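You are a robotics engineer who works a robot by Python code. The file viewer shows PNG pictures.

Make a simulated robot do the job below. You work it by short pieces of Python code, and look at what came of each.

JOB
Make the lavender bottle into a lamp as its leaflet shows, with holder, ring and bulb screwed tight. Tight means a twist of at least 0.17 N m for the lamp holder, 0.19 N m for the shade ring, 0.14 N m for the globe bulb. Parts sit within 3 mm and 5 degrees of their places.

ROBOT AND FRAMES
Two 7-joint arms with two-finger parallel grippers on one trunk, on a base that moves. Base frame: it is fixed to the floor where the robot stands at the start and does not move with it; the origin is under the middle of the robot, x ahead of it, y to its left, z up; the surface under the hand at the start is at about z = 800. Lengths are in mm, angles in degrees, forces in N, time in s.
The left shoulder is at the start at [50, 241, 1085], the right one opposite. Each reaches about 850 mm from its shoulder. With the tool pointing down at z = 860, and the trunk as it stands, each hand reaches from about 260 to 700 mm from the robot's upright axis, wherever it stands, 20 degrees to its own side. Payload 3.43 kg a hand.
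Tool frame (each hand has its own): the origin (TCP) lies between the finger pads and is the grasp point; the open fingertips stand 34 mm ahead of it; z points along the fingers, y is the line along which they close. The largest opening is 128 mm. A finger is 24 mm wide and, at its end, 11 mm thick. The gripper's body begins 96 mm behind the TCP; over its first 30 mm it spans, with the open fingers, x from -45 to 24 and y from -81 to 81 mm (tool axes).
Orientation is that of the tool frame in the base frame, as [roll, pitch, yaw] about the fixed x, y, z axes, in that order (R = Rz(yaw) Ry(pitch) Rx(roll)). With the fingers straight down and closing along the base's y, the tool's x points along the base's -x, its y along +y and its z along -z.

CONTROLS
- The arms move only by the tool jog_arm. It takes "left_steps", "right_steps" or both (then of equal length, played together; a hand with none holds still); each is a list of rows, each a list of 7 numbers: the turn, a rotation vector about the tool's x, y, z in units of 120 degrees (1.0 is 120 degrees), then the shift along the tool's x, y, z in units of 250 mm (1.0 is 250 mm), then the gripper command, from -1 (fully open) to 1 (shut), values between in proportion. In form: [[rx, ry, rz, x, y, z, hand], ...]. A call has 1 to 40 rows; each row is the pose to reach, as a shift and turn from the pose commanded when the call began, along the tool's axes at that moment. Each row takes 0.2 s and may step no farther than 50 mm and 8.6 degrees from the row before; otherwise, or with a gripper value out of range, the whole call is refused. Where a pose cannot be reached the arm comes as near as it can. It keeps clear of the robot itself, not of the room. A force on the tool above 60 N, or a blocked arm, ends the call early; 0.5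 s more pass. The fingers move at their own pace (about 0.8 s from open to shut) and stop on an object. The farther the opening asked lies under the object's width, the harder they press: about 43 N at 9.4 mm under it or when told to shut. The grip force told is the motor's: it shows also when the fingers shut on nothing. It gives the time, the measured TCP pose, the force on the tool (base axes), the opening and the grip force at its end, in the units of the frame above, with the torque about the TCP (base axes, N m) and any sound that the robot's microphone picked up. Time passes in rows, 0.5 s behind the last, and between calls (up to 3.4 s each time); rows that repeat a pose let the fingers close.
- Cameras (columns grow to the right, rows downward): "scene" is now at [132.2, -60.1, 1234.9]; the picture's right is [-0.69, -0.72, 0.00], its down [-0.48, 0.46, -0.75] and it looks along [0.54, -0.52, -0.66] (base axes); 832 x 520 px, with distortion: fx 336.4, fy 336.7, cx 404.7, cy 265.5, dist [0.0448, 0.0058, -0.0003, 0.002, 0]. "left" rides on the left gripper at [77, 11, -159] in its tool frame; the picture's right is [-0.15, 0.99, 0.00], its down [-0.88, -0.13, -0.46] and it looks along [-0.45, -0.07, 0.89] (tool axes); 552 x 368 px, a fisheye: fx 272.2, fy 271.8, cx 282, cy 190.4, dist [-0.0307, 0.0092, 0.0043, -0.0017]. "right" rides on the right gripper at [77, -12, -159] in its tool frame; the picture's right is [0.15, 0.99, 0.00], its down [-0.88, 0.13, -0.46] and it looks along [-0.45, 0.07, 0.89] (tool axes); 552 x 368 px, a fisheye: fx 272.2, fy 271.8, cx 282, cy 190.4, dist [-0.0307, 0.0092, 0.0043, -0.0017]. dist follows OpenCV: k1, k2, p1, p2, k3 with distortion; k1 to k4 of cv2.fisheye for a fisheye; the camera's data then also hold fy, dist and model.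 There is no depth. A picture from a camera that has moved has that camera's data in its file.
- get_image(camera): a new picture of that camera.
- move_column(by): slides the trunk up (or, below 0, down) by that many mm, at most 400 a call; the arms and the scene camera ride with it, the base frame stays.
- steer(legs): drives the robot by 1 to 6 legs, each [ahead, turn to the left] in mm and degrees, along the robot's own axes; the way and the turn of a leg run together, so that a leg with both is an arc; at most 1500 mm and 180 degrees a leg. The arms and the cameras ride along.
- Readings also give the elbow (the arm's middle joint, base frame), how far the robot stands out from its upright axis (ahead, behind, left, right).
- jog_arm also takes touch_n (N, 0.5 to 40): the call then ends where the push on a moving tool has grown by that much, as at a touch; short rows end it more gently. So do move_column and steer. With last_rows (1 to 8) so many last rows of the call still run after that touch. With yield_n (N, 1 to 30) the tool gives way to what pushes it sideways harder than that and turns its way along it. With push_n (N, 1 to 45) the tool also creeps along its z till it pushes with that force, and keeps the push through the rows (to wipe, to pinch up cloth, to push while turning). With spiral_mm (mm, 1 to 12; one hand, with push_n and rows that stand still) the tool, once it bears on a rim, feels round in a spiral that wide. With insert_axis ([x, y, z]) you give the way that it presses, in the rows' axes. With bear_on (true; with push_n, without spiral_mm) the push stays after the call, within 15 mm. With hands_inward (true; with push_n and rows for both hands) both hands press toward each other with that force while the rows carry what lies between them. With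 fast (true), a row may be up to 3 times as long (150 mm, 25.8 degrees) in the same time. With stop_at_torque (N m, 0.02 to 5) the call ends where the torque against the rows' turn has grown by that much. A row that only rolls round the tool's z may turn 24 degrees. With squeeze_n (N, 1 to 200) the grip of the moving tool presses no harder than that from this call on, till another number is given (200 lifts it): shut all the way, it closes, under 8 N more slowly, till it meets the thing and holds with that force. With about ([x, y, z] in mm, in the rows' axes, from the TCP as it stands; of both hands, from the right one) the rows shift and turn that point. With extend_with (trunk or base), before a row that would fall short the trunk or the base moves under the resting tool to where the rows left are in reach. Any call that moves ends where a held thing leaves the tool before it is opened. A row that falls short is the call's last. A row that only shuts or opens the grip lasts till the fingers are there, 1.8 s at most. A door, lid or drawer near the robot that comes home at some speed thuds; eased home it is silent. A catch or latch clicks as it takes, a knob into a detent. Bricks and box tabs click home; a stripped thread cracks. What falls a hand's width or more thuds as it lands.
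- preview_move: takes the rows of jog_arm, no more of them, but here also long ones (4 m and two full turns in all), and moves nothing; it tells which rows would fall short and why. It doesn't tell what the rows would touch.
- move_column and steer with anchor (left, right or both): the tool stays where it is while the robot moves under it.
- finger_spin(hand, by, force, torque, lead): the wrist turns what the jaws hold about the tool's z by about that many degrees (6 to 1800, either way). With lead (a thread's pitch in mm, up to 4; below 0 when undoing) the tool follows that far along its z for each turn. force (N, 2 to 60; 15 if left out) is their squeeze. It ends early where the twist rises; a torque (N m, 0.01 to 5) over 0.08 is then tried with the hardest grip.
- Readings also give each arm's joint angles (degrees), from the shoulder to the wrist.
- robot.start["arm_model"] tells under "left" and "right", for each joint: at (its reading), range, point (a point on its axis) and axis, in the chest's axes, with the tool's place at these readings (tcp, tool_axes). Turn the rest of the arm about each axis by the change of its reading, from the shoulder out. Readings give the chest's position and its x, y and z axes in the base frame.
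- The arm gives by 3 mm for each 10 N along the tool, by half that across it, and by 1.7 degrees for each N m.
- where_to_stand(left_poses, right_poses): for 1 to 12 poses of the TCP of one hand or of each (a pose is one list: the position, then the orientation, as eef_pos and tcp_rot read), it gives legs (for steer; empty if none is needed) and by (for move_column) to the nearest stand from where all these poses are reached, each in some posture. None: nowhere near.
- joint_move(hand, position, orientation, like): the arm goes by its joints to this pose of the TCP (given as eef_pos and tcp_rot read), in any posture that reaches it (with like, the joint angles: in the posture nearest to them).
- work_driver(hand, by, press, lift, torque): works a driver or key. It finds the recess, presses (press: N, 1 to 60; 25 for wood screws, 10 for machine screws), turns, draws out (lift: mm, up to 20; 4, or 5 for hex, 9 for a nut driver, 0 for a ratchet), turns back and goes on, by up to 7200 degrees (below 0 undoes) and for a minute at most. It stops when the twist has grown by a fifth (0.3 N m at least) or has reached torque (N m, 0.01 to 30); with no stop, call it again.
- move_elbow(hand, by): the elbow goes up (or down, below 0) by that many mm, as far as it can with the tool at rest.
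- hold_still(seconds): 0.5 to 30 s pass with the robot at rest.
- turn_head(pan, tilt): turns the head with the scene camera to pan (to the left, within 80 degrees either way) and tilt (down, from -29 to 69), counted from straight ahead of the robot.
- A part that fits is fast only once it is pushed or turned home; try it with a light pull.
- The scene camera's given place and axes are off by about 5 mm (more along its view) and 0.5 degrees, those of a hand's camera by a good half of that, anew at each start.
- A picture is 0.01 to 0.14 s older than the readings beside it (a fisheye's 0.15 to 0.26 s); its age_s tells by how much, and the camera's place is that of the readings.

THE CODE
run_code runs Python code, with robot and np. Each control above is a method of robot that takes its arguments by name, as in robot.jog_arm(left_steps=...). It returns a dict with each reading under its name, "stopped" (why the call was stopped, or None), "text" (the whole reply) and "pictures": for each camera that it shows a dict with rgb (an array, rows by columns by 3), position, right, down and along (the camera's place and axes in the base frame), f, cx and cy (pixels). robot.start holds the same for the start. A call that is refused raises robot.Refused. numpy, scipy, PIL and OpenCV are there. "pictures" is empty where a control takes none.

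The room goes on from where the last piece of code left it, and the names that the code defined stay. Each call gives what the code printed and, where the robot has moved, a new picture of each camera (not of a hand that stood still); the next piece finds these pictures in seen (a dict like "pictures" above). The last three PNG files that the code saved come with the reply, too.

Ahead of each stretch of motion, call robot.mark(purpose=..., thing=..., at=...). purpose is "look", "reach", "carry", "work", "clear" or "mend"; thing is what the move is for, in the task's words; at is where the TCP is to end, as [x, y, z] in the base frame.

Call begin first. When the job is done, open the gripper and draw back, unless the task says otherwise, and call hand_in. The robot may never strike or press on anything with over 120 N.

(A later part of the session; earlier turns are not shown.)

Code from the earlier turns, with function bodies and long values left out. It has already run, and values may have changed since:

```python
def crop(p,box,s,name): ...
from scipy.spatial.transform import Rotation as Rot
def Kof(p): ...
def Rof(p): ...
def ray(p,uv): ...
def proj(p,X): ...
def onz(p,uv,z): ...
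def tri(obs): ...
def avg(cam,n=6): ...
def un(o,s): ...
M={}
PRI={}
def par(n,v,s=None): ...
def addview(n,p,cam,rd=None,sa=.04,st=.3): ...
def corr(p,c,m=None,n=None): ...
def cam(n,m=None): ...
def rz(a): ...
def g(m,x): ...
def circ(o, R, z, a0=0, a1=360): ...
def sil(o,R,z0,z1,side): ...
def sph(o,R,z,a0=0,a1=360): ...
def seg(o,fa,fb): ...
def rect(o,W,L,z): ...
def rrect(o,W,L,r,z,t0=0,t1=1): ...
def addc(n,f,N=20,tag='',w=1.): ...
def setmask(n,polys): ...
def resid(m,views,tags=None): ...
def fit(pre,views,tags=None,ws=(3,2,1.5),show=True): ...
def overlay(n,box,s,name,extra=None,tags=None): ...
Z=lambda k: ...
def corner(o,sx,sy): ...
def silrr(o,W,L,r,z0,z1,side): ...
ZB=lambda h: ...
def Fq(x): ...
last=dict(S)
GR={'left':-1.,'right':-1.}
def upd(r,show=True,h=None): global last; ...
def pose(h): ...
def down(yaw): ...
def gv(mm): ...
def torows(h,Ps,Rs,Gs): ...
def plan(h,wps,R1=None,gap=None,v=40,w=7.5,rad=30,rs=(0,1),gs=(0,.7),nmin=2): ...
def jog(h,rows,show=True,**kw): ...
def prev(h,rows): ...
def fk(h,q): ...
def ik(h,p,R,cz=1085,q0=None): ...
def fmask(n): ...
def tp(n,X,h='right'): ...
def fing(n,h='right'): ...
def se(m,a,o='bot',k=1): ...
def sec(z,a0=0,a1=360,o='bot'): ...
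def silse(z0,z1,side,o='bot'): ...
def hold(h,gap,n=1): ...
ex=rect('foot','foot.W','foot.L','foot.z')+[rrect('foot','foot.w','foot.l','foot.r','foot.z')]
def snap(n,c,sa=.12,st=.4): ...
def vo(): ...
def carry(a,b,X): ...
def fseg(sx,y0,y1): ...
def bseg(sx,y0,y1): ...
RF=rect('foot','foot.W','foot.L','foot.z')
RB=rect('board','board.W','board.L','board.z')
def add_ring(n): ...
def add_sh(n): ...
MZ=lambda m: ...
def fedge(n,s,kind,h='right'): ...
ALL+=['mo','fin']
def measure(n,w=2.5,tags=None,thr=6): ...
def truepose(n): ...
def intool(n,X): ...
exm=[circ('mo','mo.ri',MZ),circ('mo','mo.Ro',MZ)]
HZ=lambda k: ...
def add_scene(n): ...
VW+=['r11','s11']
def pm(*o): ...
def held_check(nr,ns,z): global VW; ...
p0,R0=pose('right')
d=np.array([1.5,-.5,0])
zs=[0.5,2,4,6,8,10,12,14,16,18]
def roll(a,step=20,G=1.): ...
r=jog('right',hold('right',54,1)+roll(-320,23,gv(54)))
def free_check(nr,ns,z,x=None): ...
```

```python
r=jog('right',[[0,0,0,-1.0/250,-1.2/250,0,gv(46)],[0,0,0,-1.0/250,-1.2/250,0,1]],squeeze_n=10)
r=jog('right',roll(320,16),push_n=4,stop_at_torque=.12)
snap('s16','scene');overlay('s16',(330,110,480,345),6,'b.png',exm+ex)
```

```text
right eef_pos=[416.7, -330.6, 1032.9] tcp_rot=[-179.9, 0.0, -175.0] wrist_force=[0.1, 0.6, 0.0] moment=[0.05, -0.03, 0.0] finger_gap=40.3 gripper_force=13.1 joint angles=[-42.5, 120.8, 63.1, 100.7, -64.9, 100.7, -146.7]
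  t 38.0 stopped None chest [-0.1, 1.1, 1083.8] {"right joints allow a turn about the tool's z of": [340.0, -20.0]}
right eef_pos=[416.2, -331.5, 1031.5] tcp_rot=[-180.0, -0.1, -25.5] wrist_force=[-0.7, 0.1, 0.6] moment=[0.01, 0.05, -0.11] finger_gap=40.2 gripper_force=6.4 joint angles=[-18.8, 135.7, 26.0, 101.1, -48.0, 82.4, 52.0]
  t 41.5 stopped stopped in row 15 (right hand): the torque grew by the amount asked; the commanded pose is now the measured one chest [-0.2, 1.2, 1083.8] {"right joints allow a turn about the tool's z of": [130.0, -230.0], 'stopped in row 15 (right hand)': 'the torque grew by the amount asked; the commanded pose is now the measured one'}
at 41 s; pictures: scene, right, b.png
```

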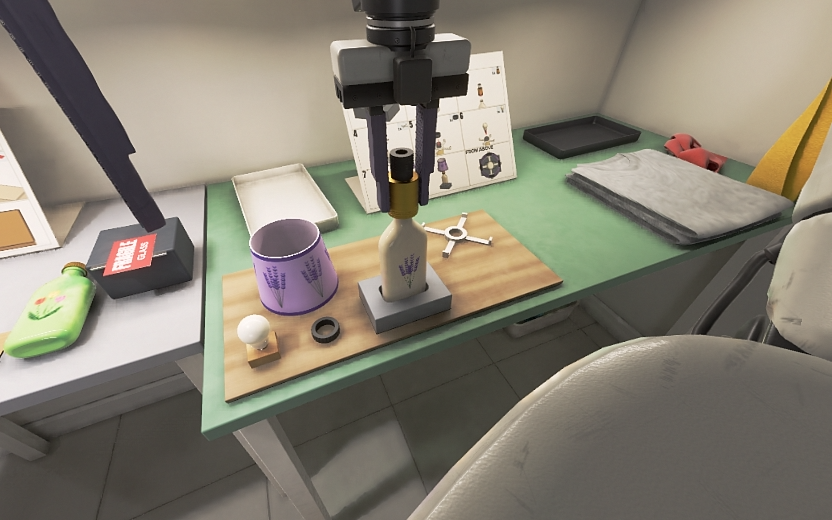

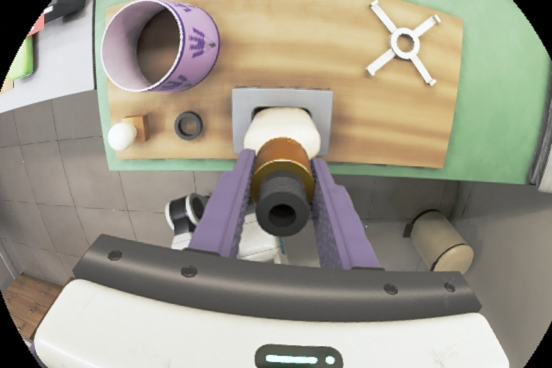

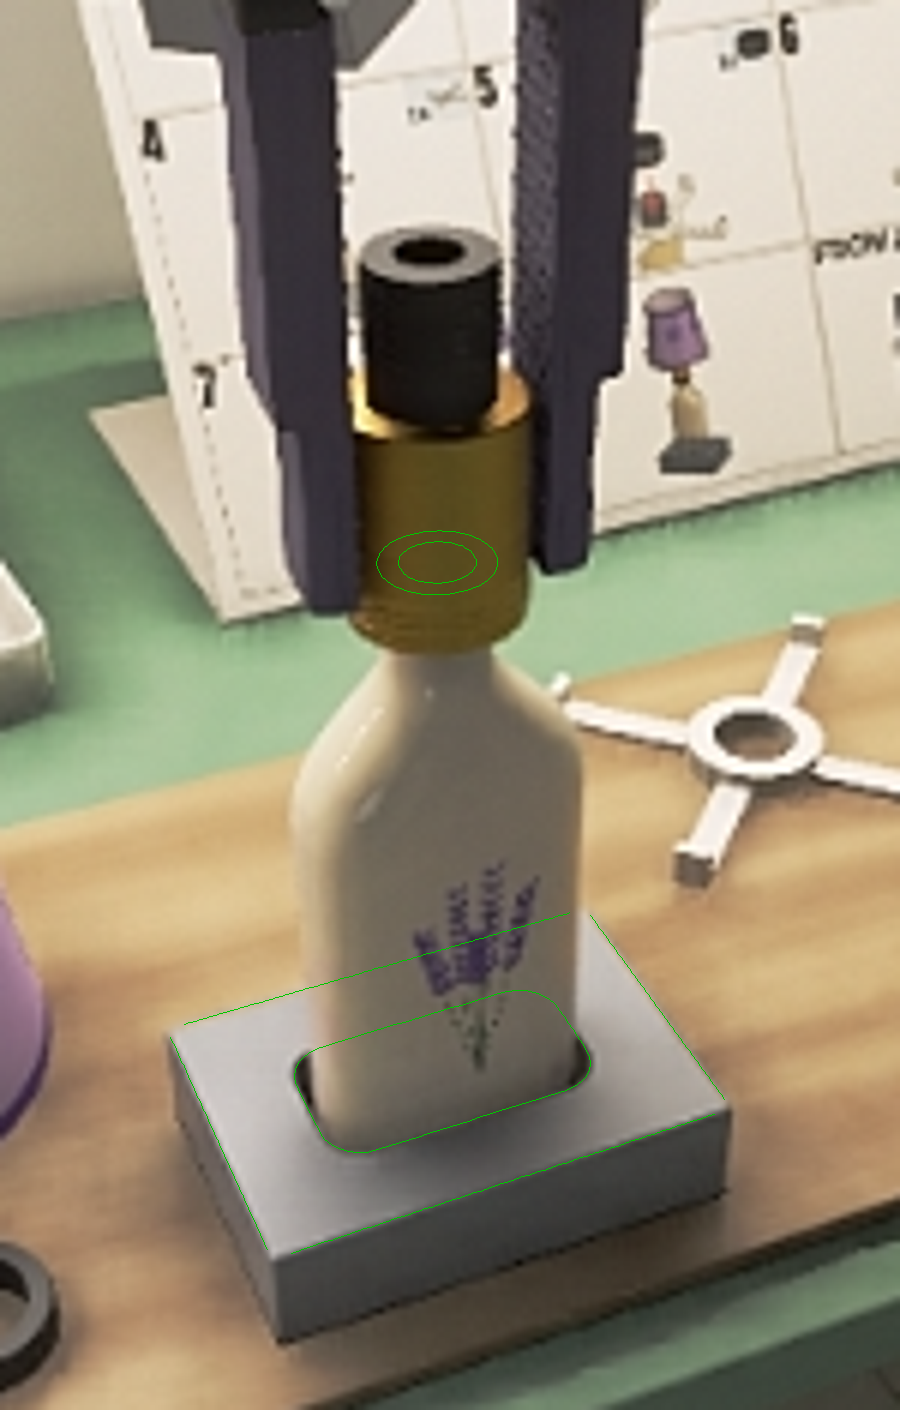

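```python
r=jog('right',roll(6,3),squeeze_n=15)
r=jog('right',roll(40,1),stop_at_torque=.25)
print(r['text'][-400:])
snap('s17','scene');overlay('s17',(330,110,480,345),6,'b.png',exm+ex)
snap('r17','right',.2);overlay('r17',(200,60,370,260),6,'a.png',ex)
```

```text
right eef_pos=[413.9, -330.2, 1031.9] tcp_rot=[-179.9, -0.2, -31.1] wrist_force=[0.3, 0.8, -0.3] moment=[-0.03, -0.03, -0.02] finger_gap=40.1 gripper_force=12.2 joint angles=[-20.0, 133.8, 28.7, 101.5, -50.0, 83.9, 59.3]
  t 42.3 stopped None chest [-0.1, 1.1, 1084.0] {"right joints allow a turn about the tool's z of": [120.0, -240.0]}
right eef_pos=[416.9, -331.9, 1031.0] tcp_rot=[-179.8, -0.1, -37.6] wrist_force=[-0.2, 1.0, -0.8] moment=[0.02, 0.03, 0.06] finger_gap=40.2 gripper_force=12.2 joint angles=[-19.5, 134.6, 27.4, 101.1, -49.0, 83.1, 64.8]
  t 45.0 stopped stopped in row 8 (right hand): the torque grew by the amount asked; the commanded pose is now the measured one chest [-0.1, 1.1, 1084.0] {"right joints allow a turn about the tool's z of": [110.0, -250.0], 'stopped in row 8 (right hand)': 'the torque grew by the amount asked; the commanded pose is now the measured one'}
ut the tool's z of: [110.0, -250.0]
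trunk travel left (down, up): [-255.0, 146.0]
robot x, y, heading: [0.6, 0.0, 0.0]
stands out: [507.0, 280.0, 323.0, 529.0]
chest position: [-0.1, 1.1, 1084.0]
chest axes: [[1.0, 0.0, 0.0], [0.0, 1.0, 0.0], [0.0, 0.0, 1.0]]
head pan, tilt: [-44.0, 41.7]
stopped in row 8 (right hand): the torque grew by the amount asked; the commanded pose is now the measured one
at 45 s; pictures: scene, right, b.png, a.png
```

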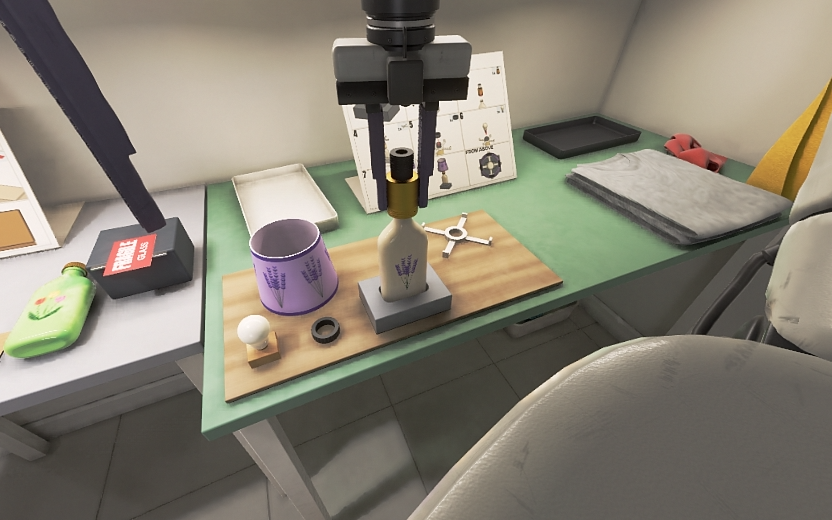

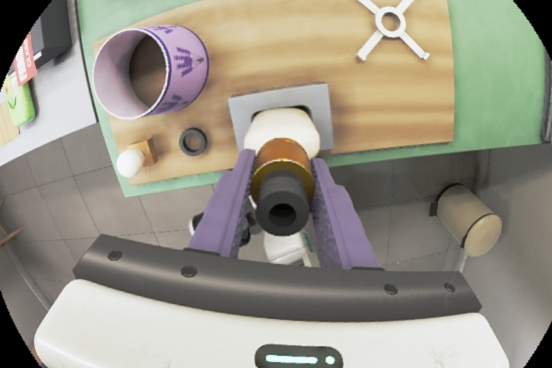

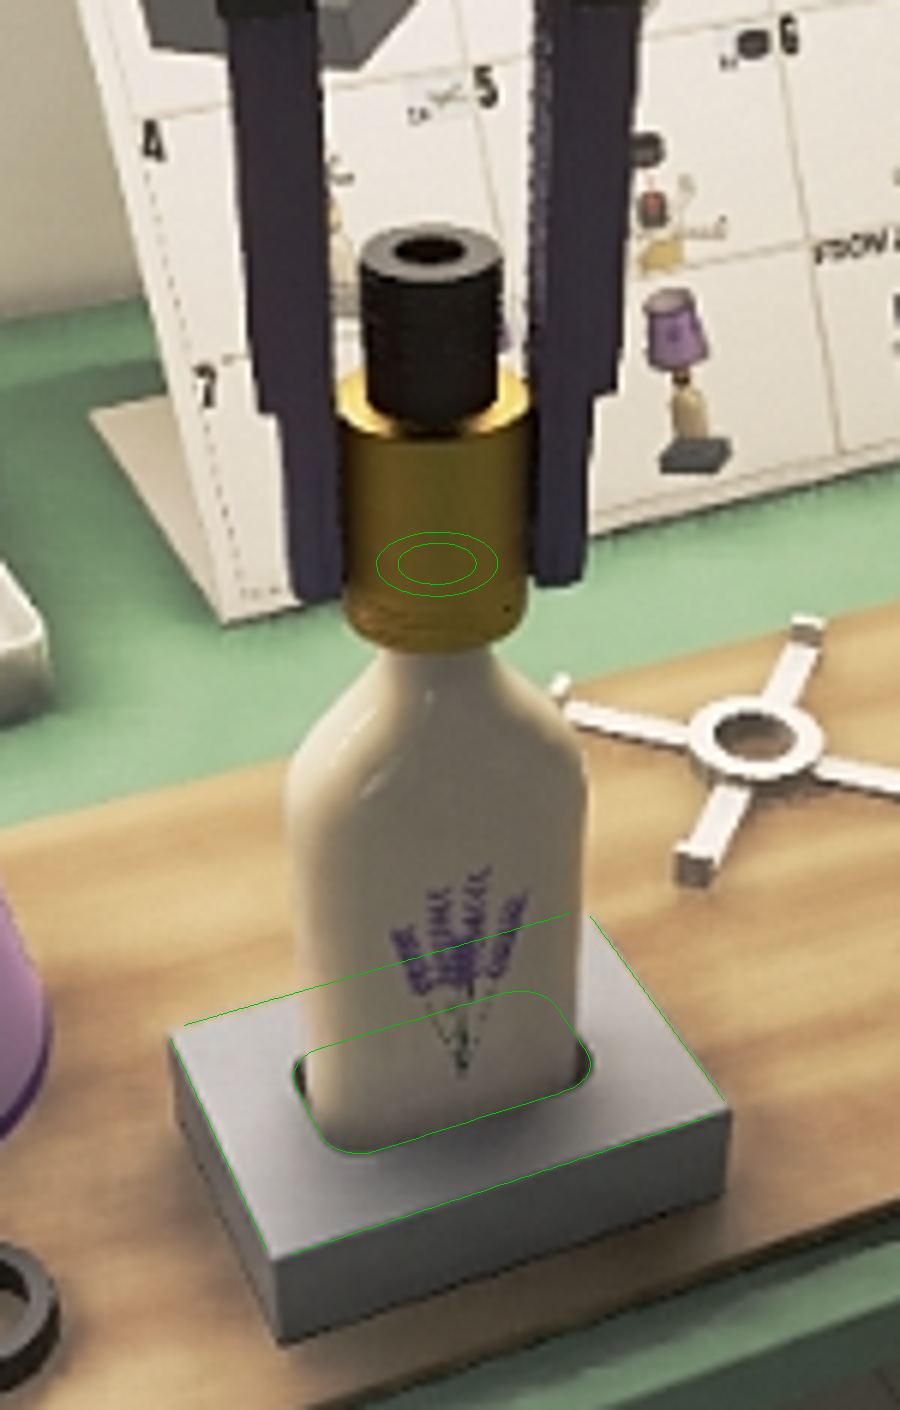

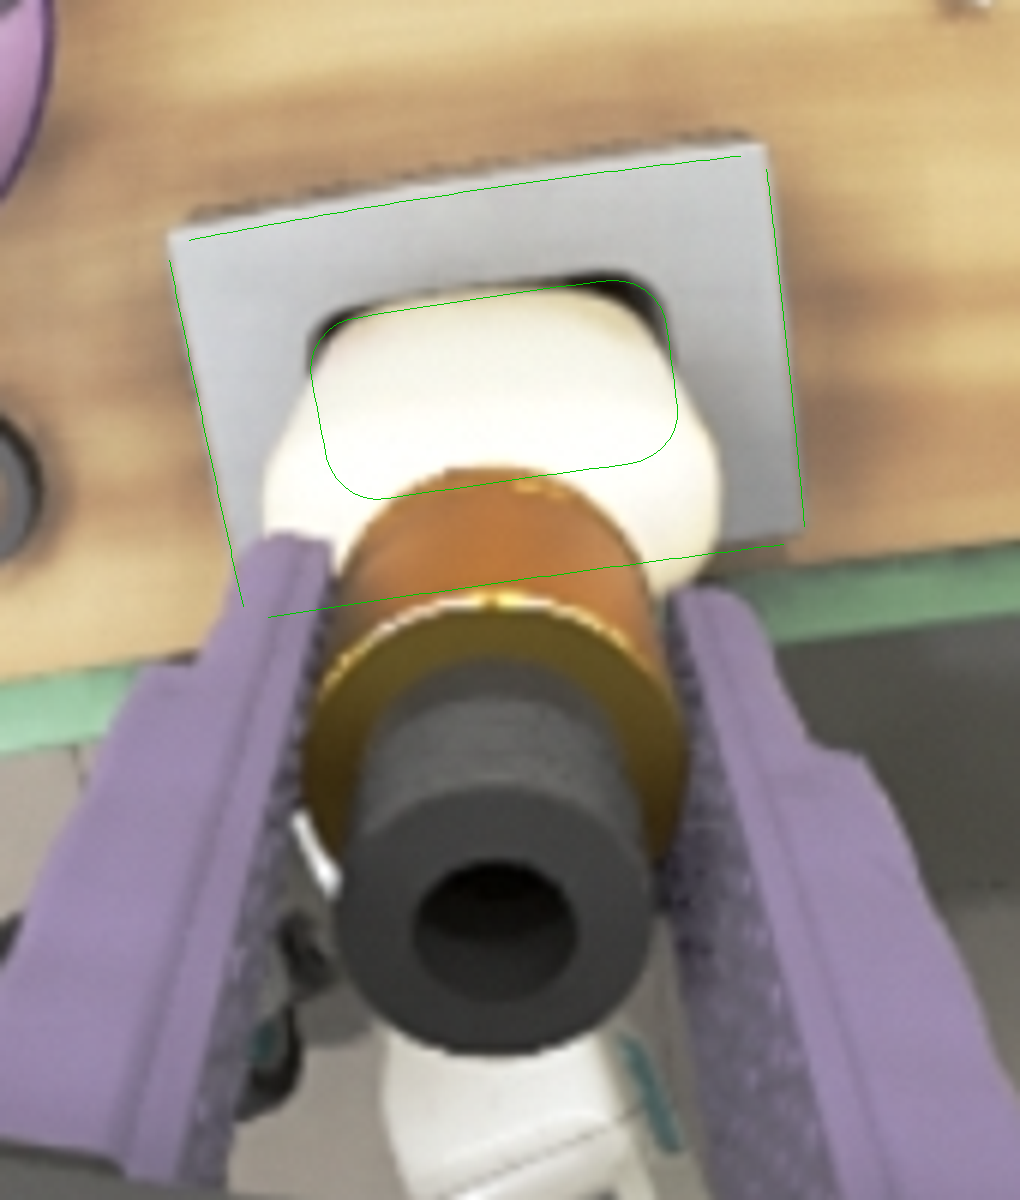

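```python
def twist(a,n=2,**kw): 
    return jog('right',[[0,0,a/120,0,0,0,1]]*n,**kw)
r=twist(1.0)
```

```text
right eef_pos=[416.9, -331.8, 1031.0] tcp_rot=[-179.8, -0.2, -38.1] wrist_force=[-0.4, -0.2, -0.3] moment=[-0.01, 0.01, 0.27] finger_gap=40.2 gripper_force=12.3 joint angles=[-19.5, 134.7, 27.3, 101.1, -48.9, 83.0, 65.3]
  t 45.5 stopped None chest [-0.1, 1.1, 1084.0] {"right joints allow a turn about the tool's z of": [110.0, -250.0]}
at 46 s; pictures: scene
```

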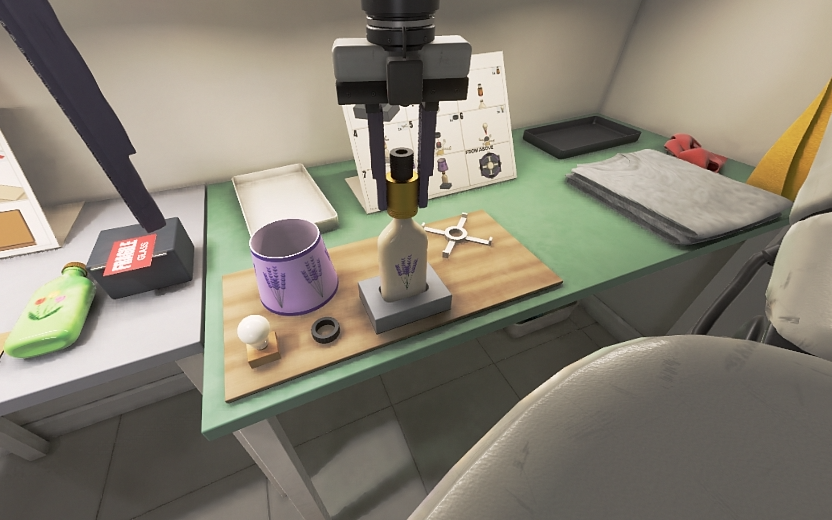

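```python
c=un((100,0),4)
E=onz(cam('r11'),[c(188,350),c(375,463),c(280,650),c(107,548)],M['board.z']+4)
D=E[:,:2]-[M['spi.x'],M['spi.y']];print(np.hypot(*D.T),np.degrees(np.arctan2(D[:,1],D[:,0]))%90)
par('spi.a',np.mean(np.degrees(np.arctan2(D[:,1],D[:,0]))%90));par('spi.w',11);par('spi.t',4,2)
def arm(o,k,s,z,r0=28,r1=62):
    return seg(o,lambda m:rz(90*k)@[r0,s*m['spi.w']/2,g(m,z)],lambda m:rz(90*k)@[r1,s*m['spi.w']/2,g(m,z)])
def add_spi(n,o='spi',z='board.z',ks=range(4),hub=True,tag='spi'):
    addc(n,[arm(o,k,s,lambda m:g(m,z)+m['spi.t']) for k in ks for s in (1,-1)],5,tag)
    if hub:
        for k in range(4):
            addc(n,(lambda m,cp,t,k=k:np.c_[m[o+'.x']+m['spi.Ro']*np.cos(np.radians(m[o+'.a']+90*k+22+46*t)),m[o+'.y']+m['spi.Ro']*np.sin(np.radians(m[o+'.a']+90*k+22+46*t)),np.full(len(t),g(m,z)+m['spi.h'])]),4,tag)
for n in ['s0','r1','r11','s11']: add_spi(n)
fit(['spi'],['s0','r1','r11','s11','r7','r8','l0','r0'],['spi'],ws=(2,1.5))
overlay('s0',(410,200,510,270),12,'a.png');overlay('r11',(110,70,210,180),9,'b.png')
```

```text
[70.04 68.44 69.89 71.87] [24.76 23.21 23.42 25.47]
cost 10.0 n 353 | spi.x=474.77±0.18, spi.y=-535.34±0.22, spi.Ro=23.36±0.26, spi.Ri=13.98±0.18, spi.h=11.03±0.33, spi.a=24.17±0.19, spi.w=12.23±0.30, spi.t=4.87±0.35
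at 46 s; pictures: a.png, b.png
```

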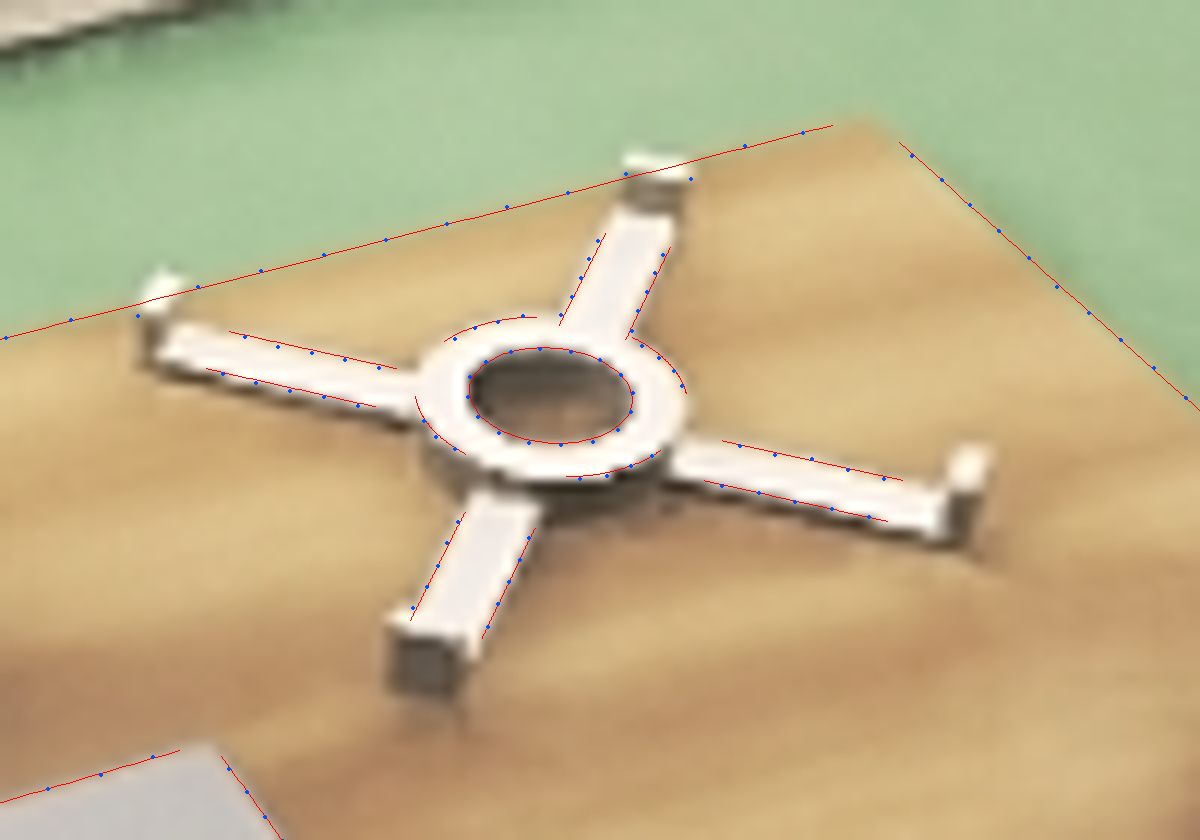

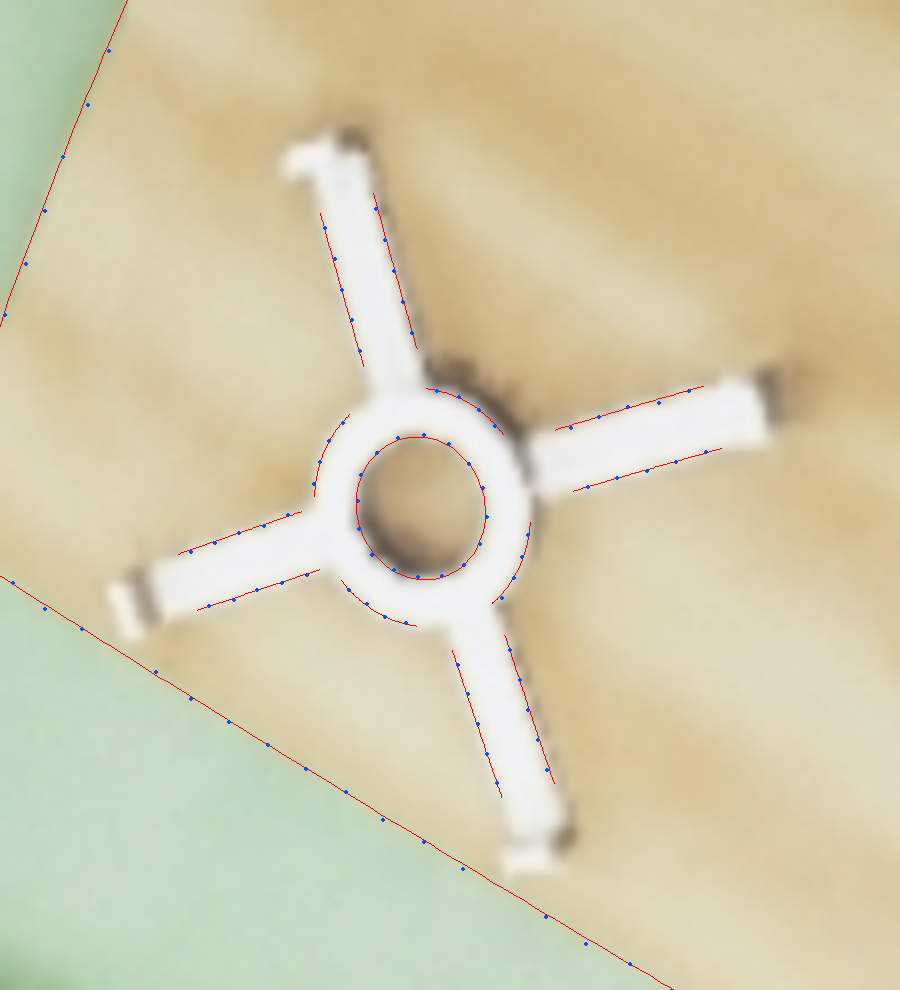

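```python
def plan(h,wps,R1=None,gap=None,v=40,w=7.5,rad=30,rs=(0,1),gs=(0,.7),nmin=2):
    p0,R0=pose(h); W=[p0]+[np.array(x,float) for x in wps]; pts=[W[0]]
    for i in range(1,len(W)-1):
        a,b=W[i-1]-W[i],W[i+1]-W[i]; la,lb=np.linalg.norm(a),np.linalg.norm(b); A=W[i]+a/la*min(rad,la/2);B=W[i]+b/lb*min(rad,lb/2)
        pts+=[(1-t)**2*A+2*t*(1-t)*W[i]+t*t*B for t in np.linspace(0,1,12)]
    pts=np.array(pts+[W[-1]]); s=np.r_[0,np.cumsum(np.linalg.norm(np.diff(pts,axis=0),axis=1))]; L=s[-1]
    R1=R0 if R1 is None else (R1 if isinstance(R1,Rot) else down(R1)); rv=(R0.inv()*R1).as_rotvec(degrees=True); ang=np.linalg.norm(rv)
    u=np.linspace(0,1,600); fr=np.clip((u-rs[0])/(rs[1]-rs[0]),0,1)
    c=np.r_[0,np.cumsum(np.maximum(np.maximum(np.diff(u)*L/v,np.diff(fr)*ang/w),1e-9))]
    n=nmin
    while True:
        st=np.minimum(1,np.minimum((np.arange(n)+1)/2.5,((n-np.arange(n)-.6)/2.7)**1.5))
        if st.sum()>=c[-1]: break
        n+=1
    cc=np.cumsum(st)/st.sum()*c[-1]
    uu=np.interp(cc,c,u); Ps=np.array([np.interp(uu*L,s,pts[:,i]) for i in range(3)]).T
    Rs=[R0*Rot.from_rotvec(rv*f,degrees=True) for f in np.interp(uu,u,fr)]
    g1=GR[h] if gap is None else gv(gap); Gs=GR[h]+(g1-GR[h])*np.clip(((np.arange(n)+1)/n-gs[0])/(gs[1]-gs[0]),0,1)
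    return torows(h,Ps,Rs,Gs)
robot.mark(purpose='clear',thing='lamp holder',at=[416,-331,1120])
r=jog('right',hold('right',62),show=False)
robot.mark(purpose='reach',thing='shade carrier',at=[474.8,-535.3,841])
rows=plan('right',[[416,-331.5,1135],[470,-520,1100],[474.8,-535.3,960],[474.8,-535.3,868]],69.2,62,rad=25,rs=(0,.85))
prev('right',rows)
r=jog('right',rows)
n='r18';snap(n,'right',.2);snap('s18','scene')
add_spi(n);addc(n,circ('spi','spi.Ri',Z('spi.h')),20,'spi');addc(n,[bseg(1,-200,0),bseg(-1,-280,-50)],16,'board');addc(n,[RF[0],fseg(1,-65,65)],14,'foot')
fit([n],[n],ws=(3,2))
overlay(n,(0,0,552,280),3,'a.png',fing(n));overlay('s18',(330,110,520,345),5,'b.png',exm+ex+fing('s18'))
```

```text
19 rows: every row is in reach
right eef_pos=[473.7, -534.6, 869.2] tcp_rot=[-179.9, 0.0, 69.3] wrist_force=[0.6, -0.1, 0.7] moment=[0.01, -0.05, -0.01] finger_gap=62.0 gripper_force=0.0 joint angles=[-51.8, 117.5, 35.0, 72.1, -67.5, 77.0, -70.5]
  t 50.4 stopped None chest [-0.6, 1.3, 1082.2] {"right joints allow a turn about the tool's z of": [260.0, -100.0]}
cost 6.0 n 120 |
at 50 s; pictures: scene, right, a.png, b.png
```

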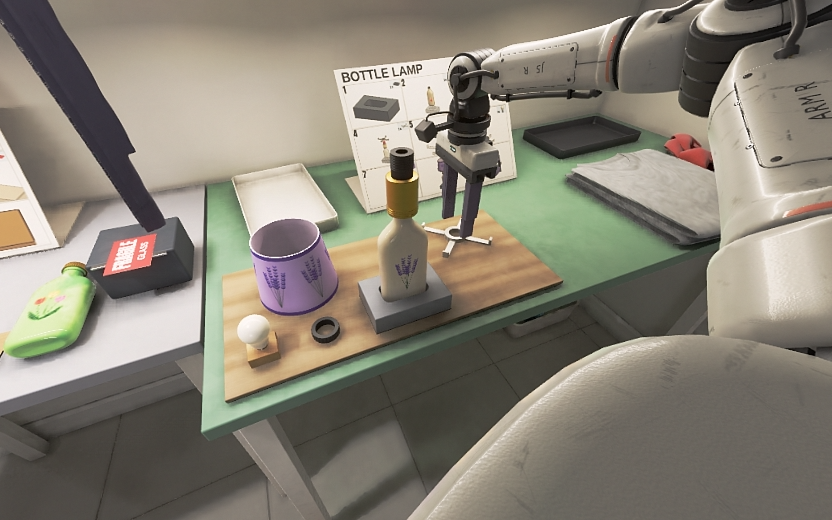

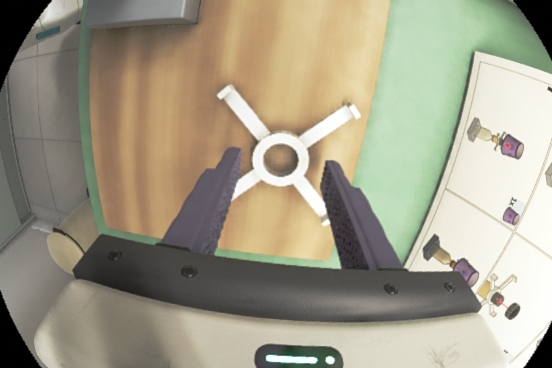

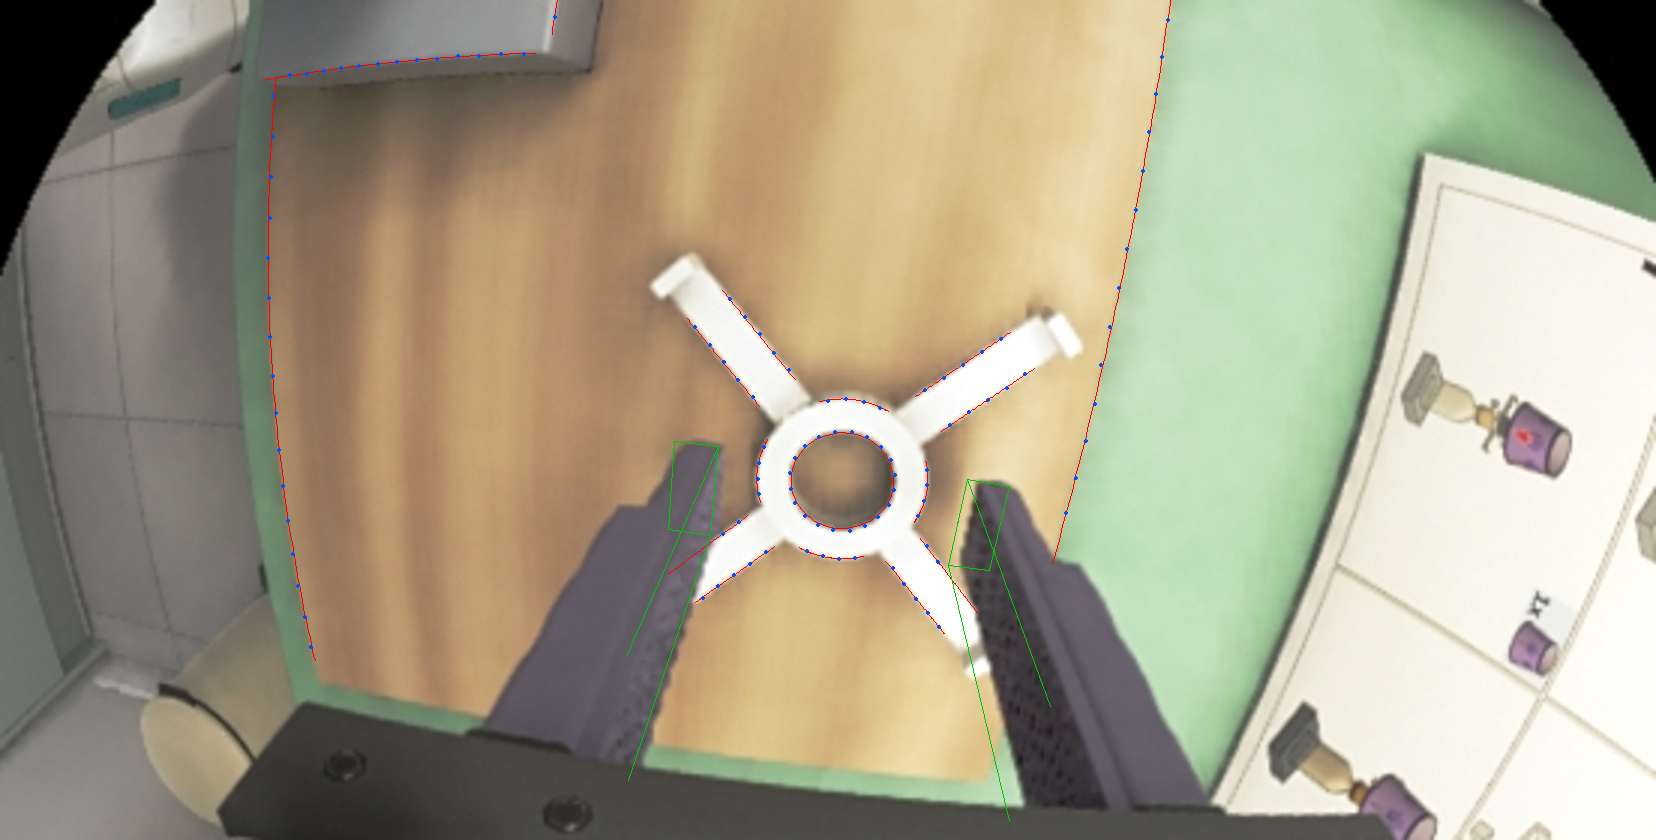

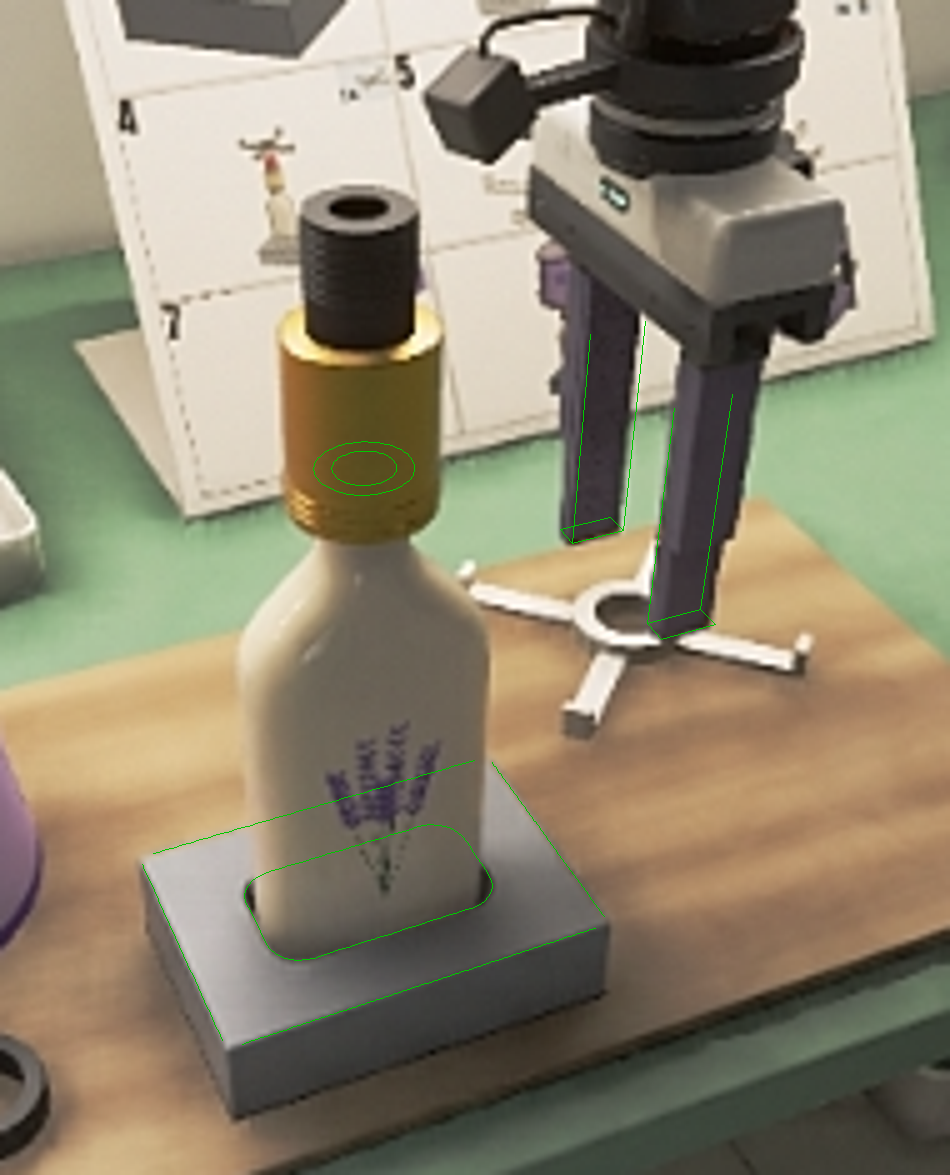

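```python
n='r17';add_ring(n);add_sh(n);addc(n,circ('spi','spi.Ri',Z('spi.h')),16,'spi');addc(n,[RB[0],bseg(-1,-280,-90),bseg(-1,110,220)],16,'board');addc(n,[RF[0],RF[1],RF[2]],14,'foot');addc(n,sph('bulb','bulb.R','bulb.z',-110,110),20,'bulb')
n='r14';add_spi(n);addc(n,circ('spi','spi.Ri',Z('spi.h')),16,'spi');addc(n,[bseg(1,-200,50),bseg(-1,-200,-90)],16,'board');addc(n,[RF[0],fseg(1,-65,20),fseg(-1,-65,40)],14,'foot');PRI['r14.r2']=(0,2);PRI['r14.r1']=(0,1);PRI['r14.t0']=(0,2)
fit(['r14','r17'],['r14','r17'],ws=(5,3,2))
VW+=['r14','r17','r18'];fit(ALL+VW,VW,ws=(2,1.5),show=False);vo();pm('right','spi','board','foot','ring','bulb','sh')
t=intool('r18',[M['spi.x'],M['spi.y'],M['board.z']]);print(t)
p0,R0=pose('right');pt,_=truepose('r18');tgt=p0+np.array([M['spi.x'],M['spi.y'],M['board.z']+36.5])-pt;print(tgt)
r=jog('right',plan('right',[[*tgt[:2],858],tgt],69.2,58,v=6,rad=4),touch_n=3)
n='r19';snap(n,'right',.2);snap('s19','scene')
add_spi(n);addc(n,circ('spi','spi.Ri',Z('spi.h')),20,'spi');addc(n,[bseg(1,-200,0),bseg(-1,-280,-50)],16,'board')
fit([n],[n],ws=(3,2));print(intool(n,[M['spi.x'],M['spi.y'],M['board.z']]))
overlay(n,(150,40,430,280),4,'a.png',fing(n));overlay('s19',(410,170,510,270),9,'b.png',fing('s19'))
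```

```text
cost 35.3 n 282 | 
s0 [-0.   -0.    0.01 -0.03  0.04  0.1 ]
r0 [-0.06  0.12 -0.11  0.06  0.1  -0.11]
l0 [ 0.01  0.08 -0.03  0.02  0.05  0.01]
r1 [ 0.23  0.1  -0.46 -0.16 -0.18  0.36]
r2 [ 0.03 -0.06 -0.08  0.01 -0.21 -0.6 ]
r5 [-0.12  0.22  0.4   0.05  0.38 -0.21]
r7 [ 0.03  0.02  0.35  0.21 -0.14  0.17]
s7 [ 0.   -0.01 -0.    0.05 -0.01 -0.  ]
r8 [ 0.04  0.01  0.26 -0.3   0.13 -0.46]
r9 [-0.01 -0.06 -0.04  0.27 -0.34  0.83]
r11 [ 0.04 -0.11  0.03 -0.15  0.07 -0.18]
s11 [-0.   -0.01  0.01  0.01 -0.04 -0.04]
r14 [-0.08 -0.14 -0.61  0.34  0.07  0.02]
r17 [-0.32  0.01 -0.02  0.14 -0.04  0.23]
r18 [-0.07 -0.05 -0.05 -0.08  0.16  0.01]
{'right.r0': 0.17, 'right.t0': 0.67, 'right.r1': -0.01, 'right.t1': -1.66, 'right.r2': 0.31, 'right.t2': 2.89, 'foot.x': 417.18, 'foot.y': -331.12, 'foot.a': -20.83, 'foot.W': 88.79, 'foot.L': 129.05, 'foot.z': 838.42, 'foot.w': 41.64, 'foot.l': 77.78, 'foot.r': 11.64, 'board.x': 477.77, 'board.y': -353.76, 'board.a': -20.77, 'board.W': 259.5, 'board.L': 561.06, 'board.z': 804.8, 'spi.x': 475.14, 'spi.y': -535.37, 'spi.Ro': 23.28, 'spi.Ri': 14.22, 'spi.h': 10.88, 'ring.x': 455.44, 'ring.y': -200.87, 'ring.Ro': 20.78, 'ring.Ri': 14.85, 'ring.h': 12.97, 'bulb.x': 488.04, 'bulb.y': -116.16, 'bulb.z': 859.09, 'bulb.R': 20.21, 'sh.x': 572.32, 'sh.y': -223.67, 'sh.Rb': 66.76, 'sh.Rt': 52.94, 'sh.h': 109.52, 'spi.a': 24.12, 'spi.w': 12.24, 'spi.t': 4.65}
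[ 0.24  1.97 64.55]
[ 475.44 -535.09  841.15]
right eef_pos=[476.0, -535.7, 842.8] tcp_rot=[-179.9, 0.0, 69.3] wrist_force=[0.2, 0.0, 0.5] moment=[-0.02, -0.02, 0.02] finger_gap=59.3 gripper_force=0.1 joint angles=[-54.5, 118.5, 32.7, 71.8, -65.8, 72.5, -71.1]
  t 52.8 stopped stopped in row 8 (right hand): the force on the tool changed by as much as was asked; the commanded pose now lies on the row's line, as far along as the tool got chest [-0.5, 1.3, 1082.6] {"right joints allow a turn about the tool's z of": [270.0, -100.0], 'stopped in row 8 (right hand)': "the force on the tool changed by as much as was asked; the commanded pose now lies on the row's line, as far along as the tool got"}
cost 11.4 n 102 | 
[ 0.39  0.06 37.46]
at 53 s; pictures: scene, right, a.png, b.png
```

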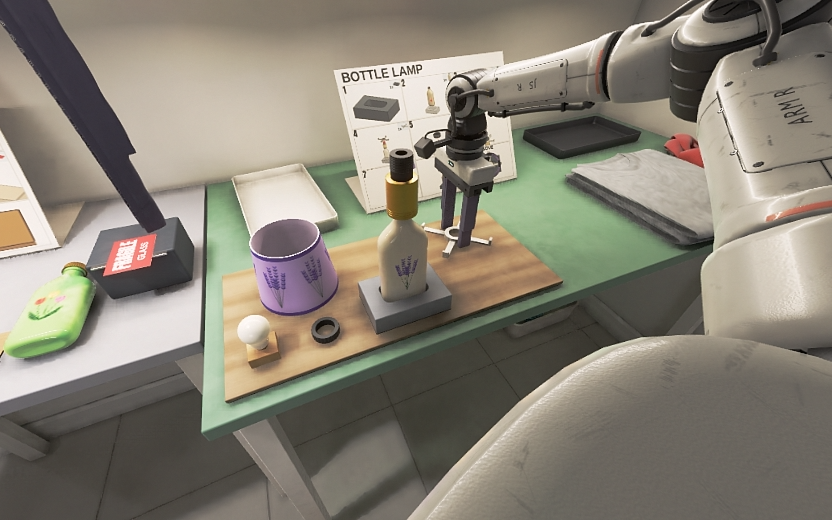

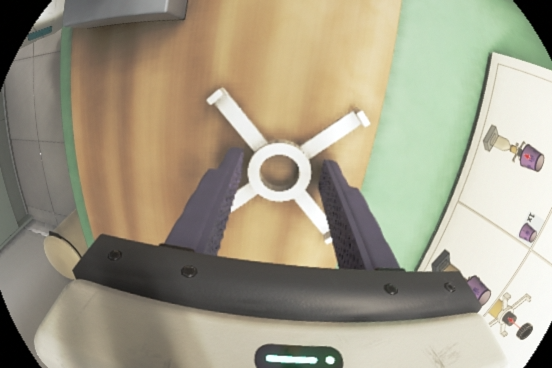

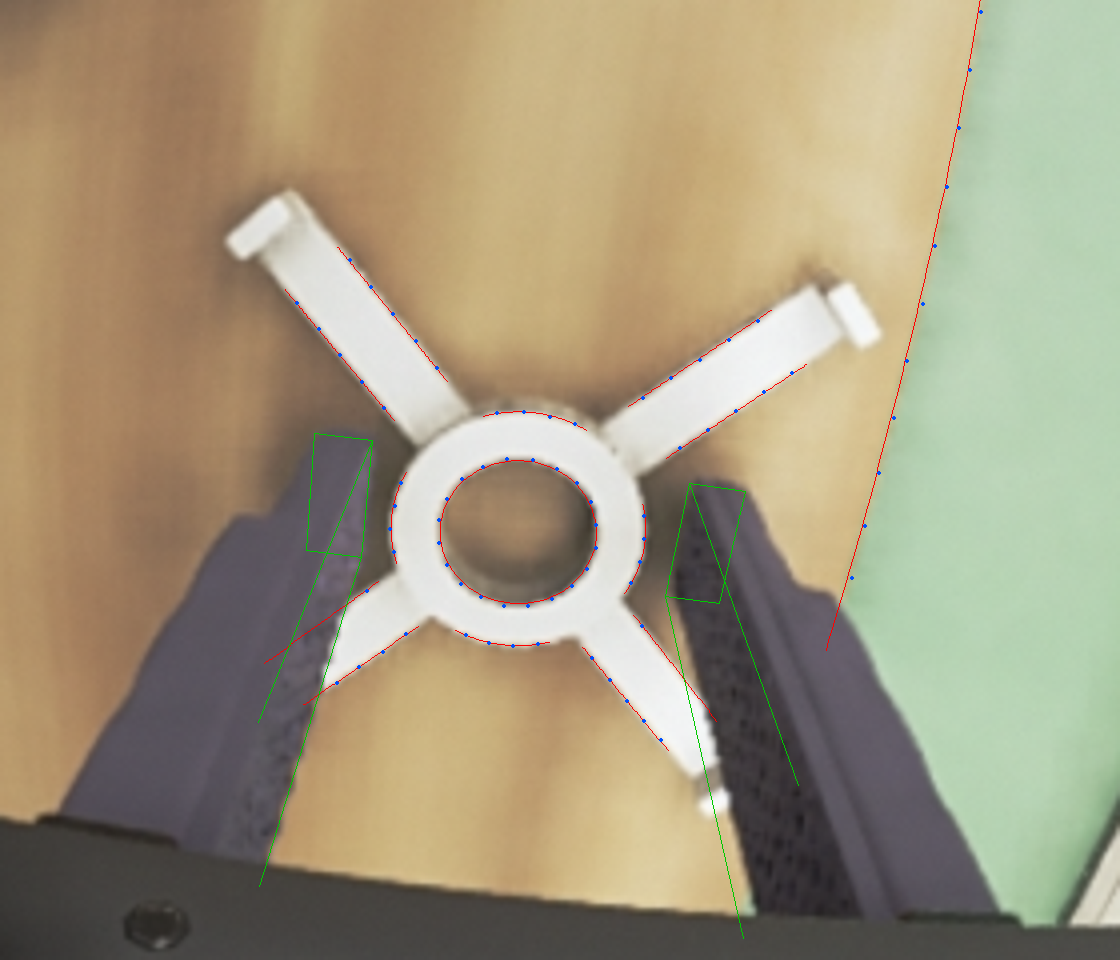

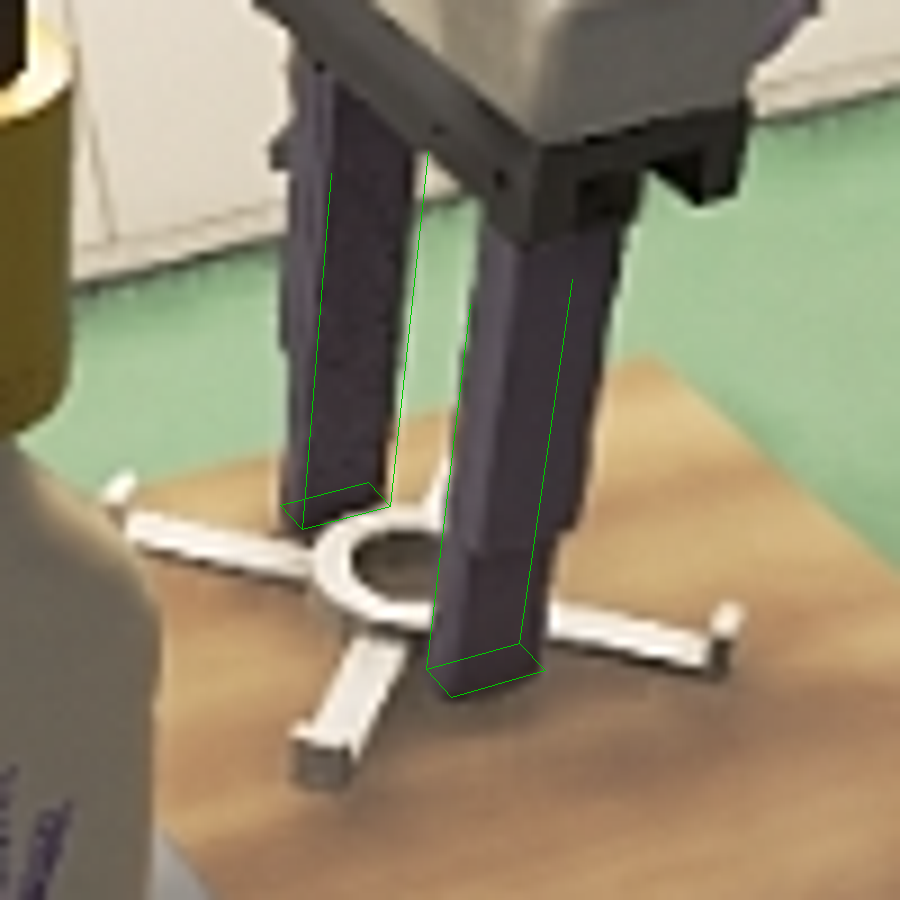

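```python
r=jog('right',hold('right',0),squeeze_n=18)
snap('r20','right',.2)
robot.mark(purpose='carry',thing='shade carrier',at=[416.5,-331,1073])
rows=plan('right',[[475.5,-535.4,960],[465,-500,1135],[416.5,-331,1140],[416.5,-331,1116]],109,rad=45,rs=(.15,.95))
prev('right',rows)
if 41<last['right_finger_gap']<49: r=jog('right',rows)
n='r21';snap(n,'right',.2);snap('s21','scene')
overlay('r20',(150,40,430,280),3,'c.png',fing('r20'))
overlay(n,(130,0,470,280),4,'a.png',fing(n)+ex);overlay('s21',(320,60,490,260),6,'b.png',fing('s21'))
```

```text
right eef_pos=[476.0, -535.6, 843.0] tcp_rot=[-179.9, 0.0, 69.3] wrist_force=[0.3, -0.4, 0.0] moment=[0.02, 0.0, -0.02] finger_gap=45.0 gripper_force=15.7 joint angles=[-54.4, 118.5, 32.7, 71.9, -65.8, 72.5, -71.0]
  t 54.2 stopped None chest [-0.5, 1.3, 1082.6] {'left_mean force': [-0.1, -0.09, -0.13], 'right_mean force': [0.19, 0.05, 0.44], "right joints allow a turn about the tool's z of": [270.0, -100.0]}
15 rows: every row is in reach
right eef_pos=[415.8, -329.5, 1114.9] tcp_rot=[179.8, 0.0, 108.9] wrist_force=[0.0, 0.7, -0.1] moment=[0.02, -0.01, 0.0] finger_gap=45.0 gripper_force=15.7 joint angles=[-25.9, 131.7, 48.6, 89.5, -52.3, 102.6, -78.5]
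  t 57.5 stopped None chest [-0.5, 1.4, 1081.7] {"right joints allow a turn about the tool's z of": [260.0, -100.0]}
at 58 s; pictures: scene, right, c.png, a.png, b.png
```

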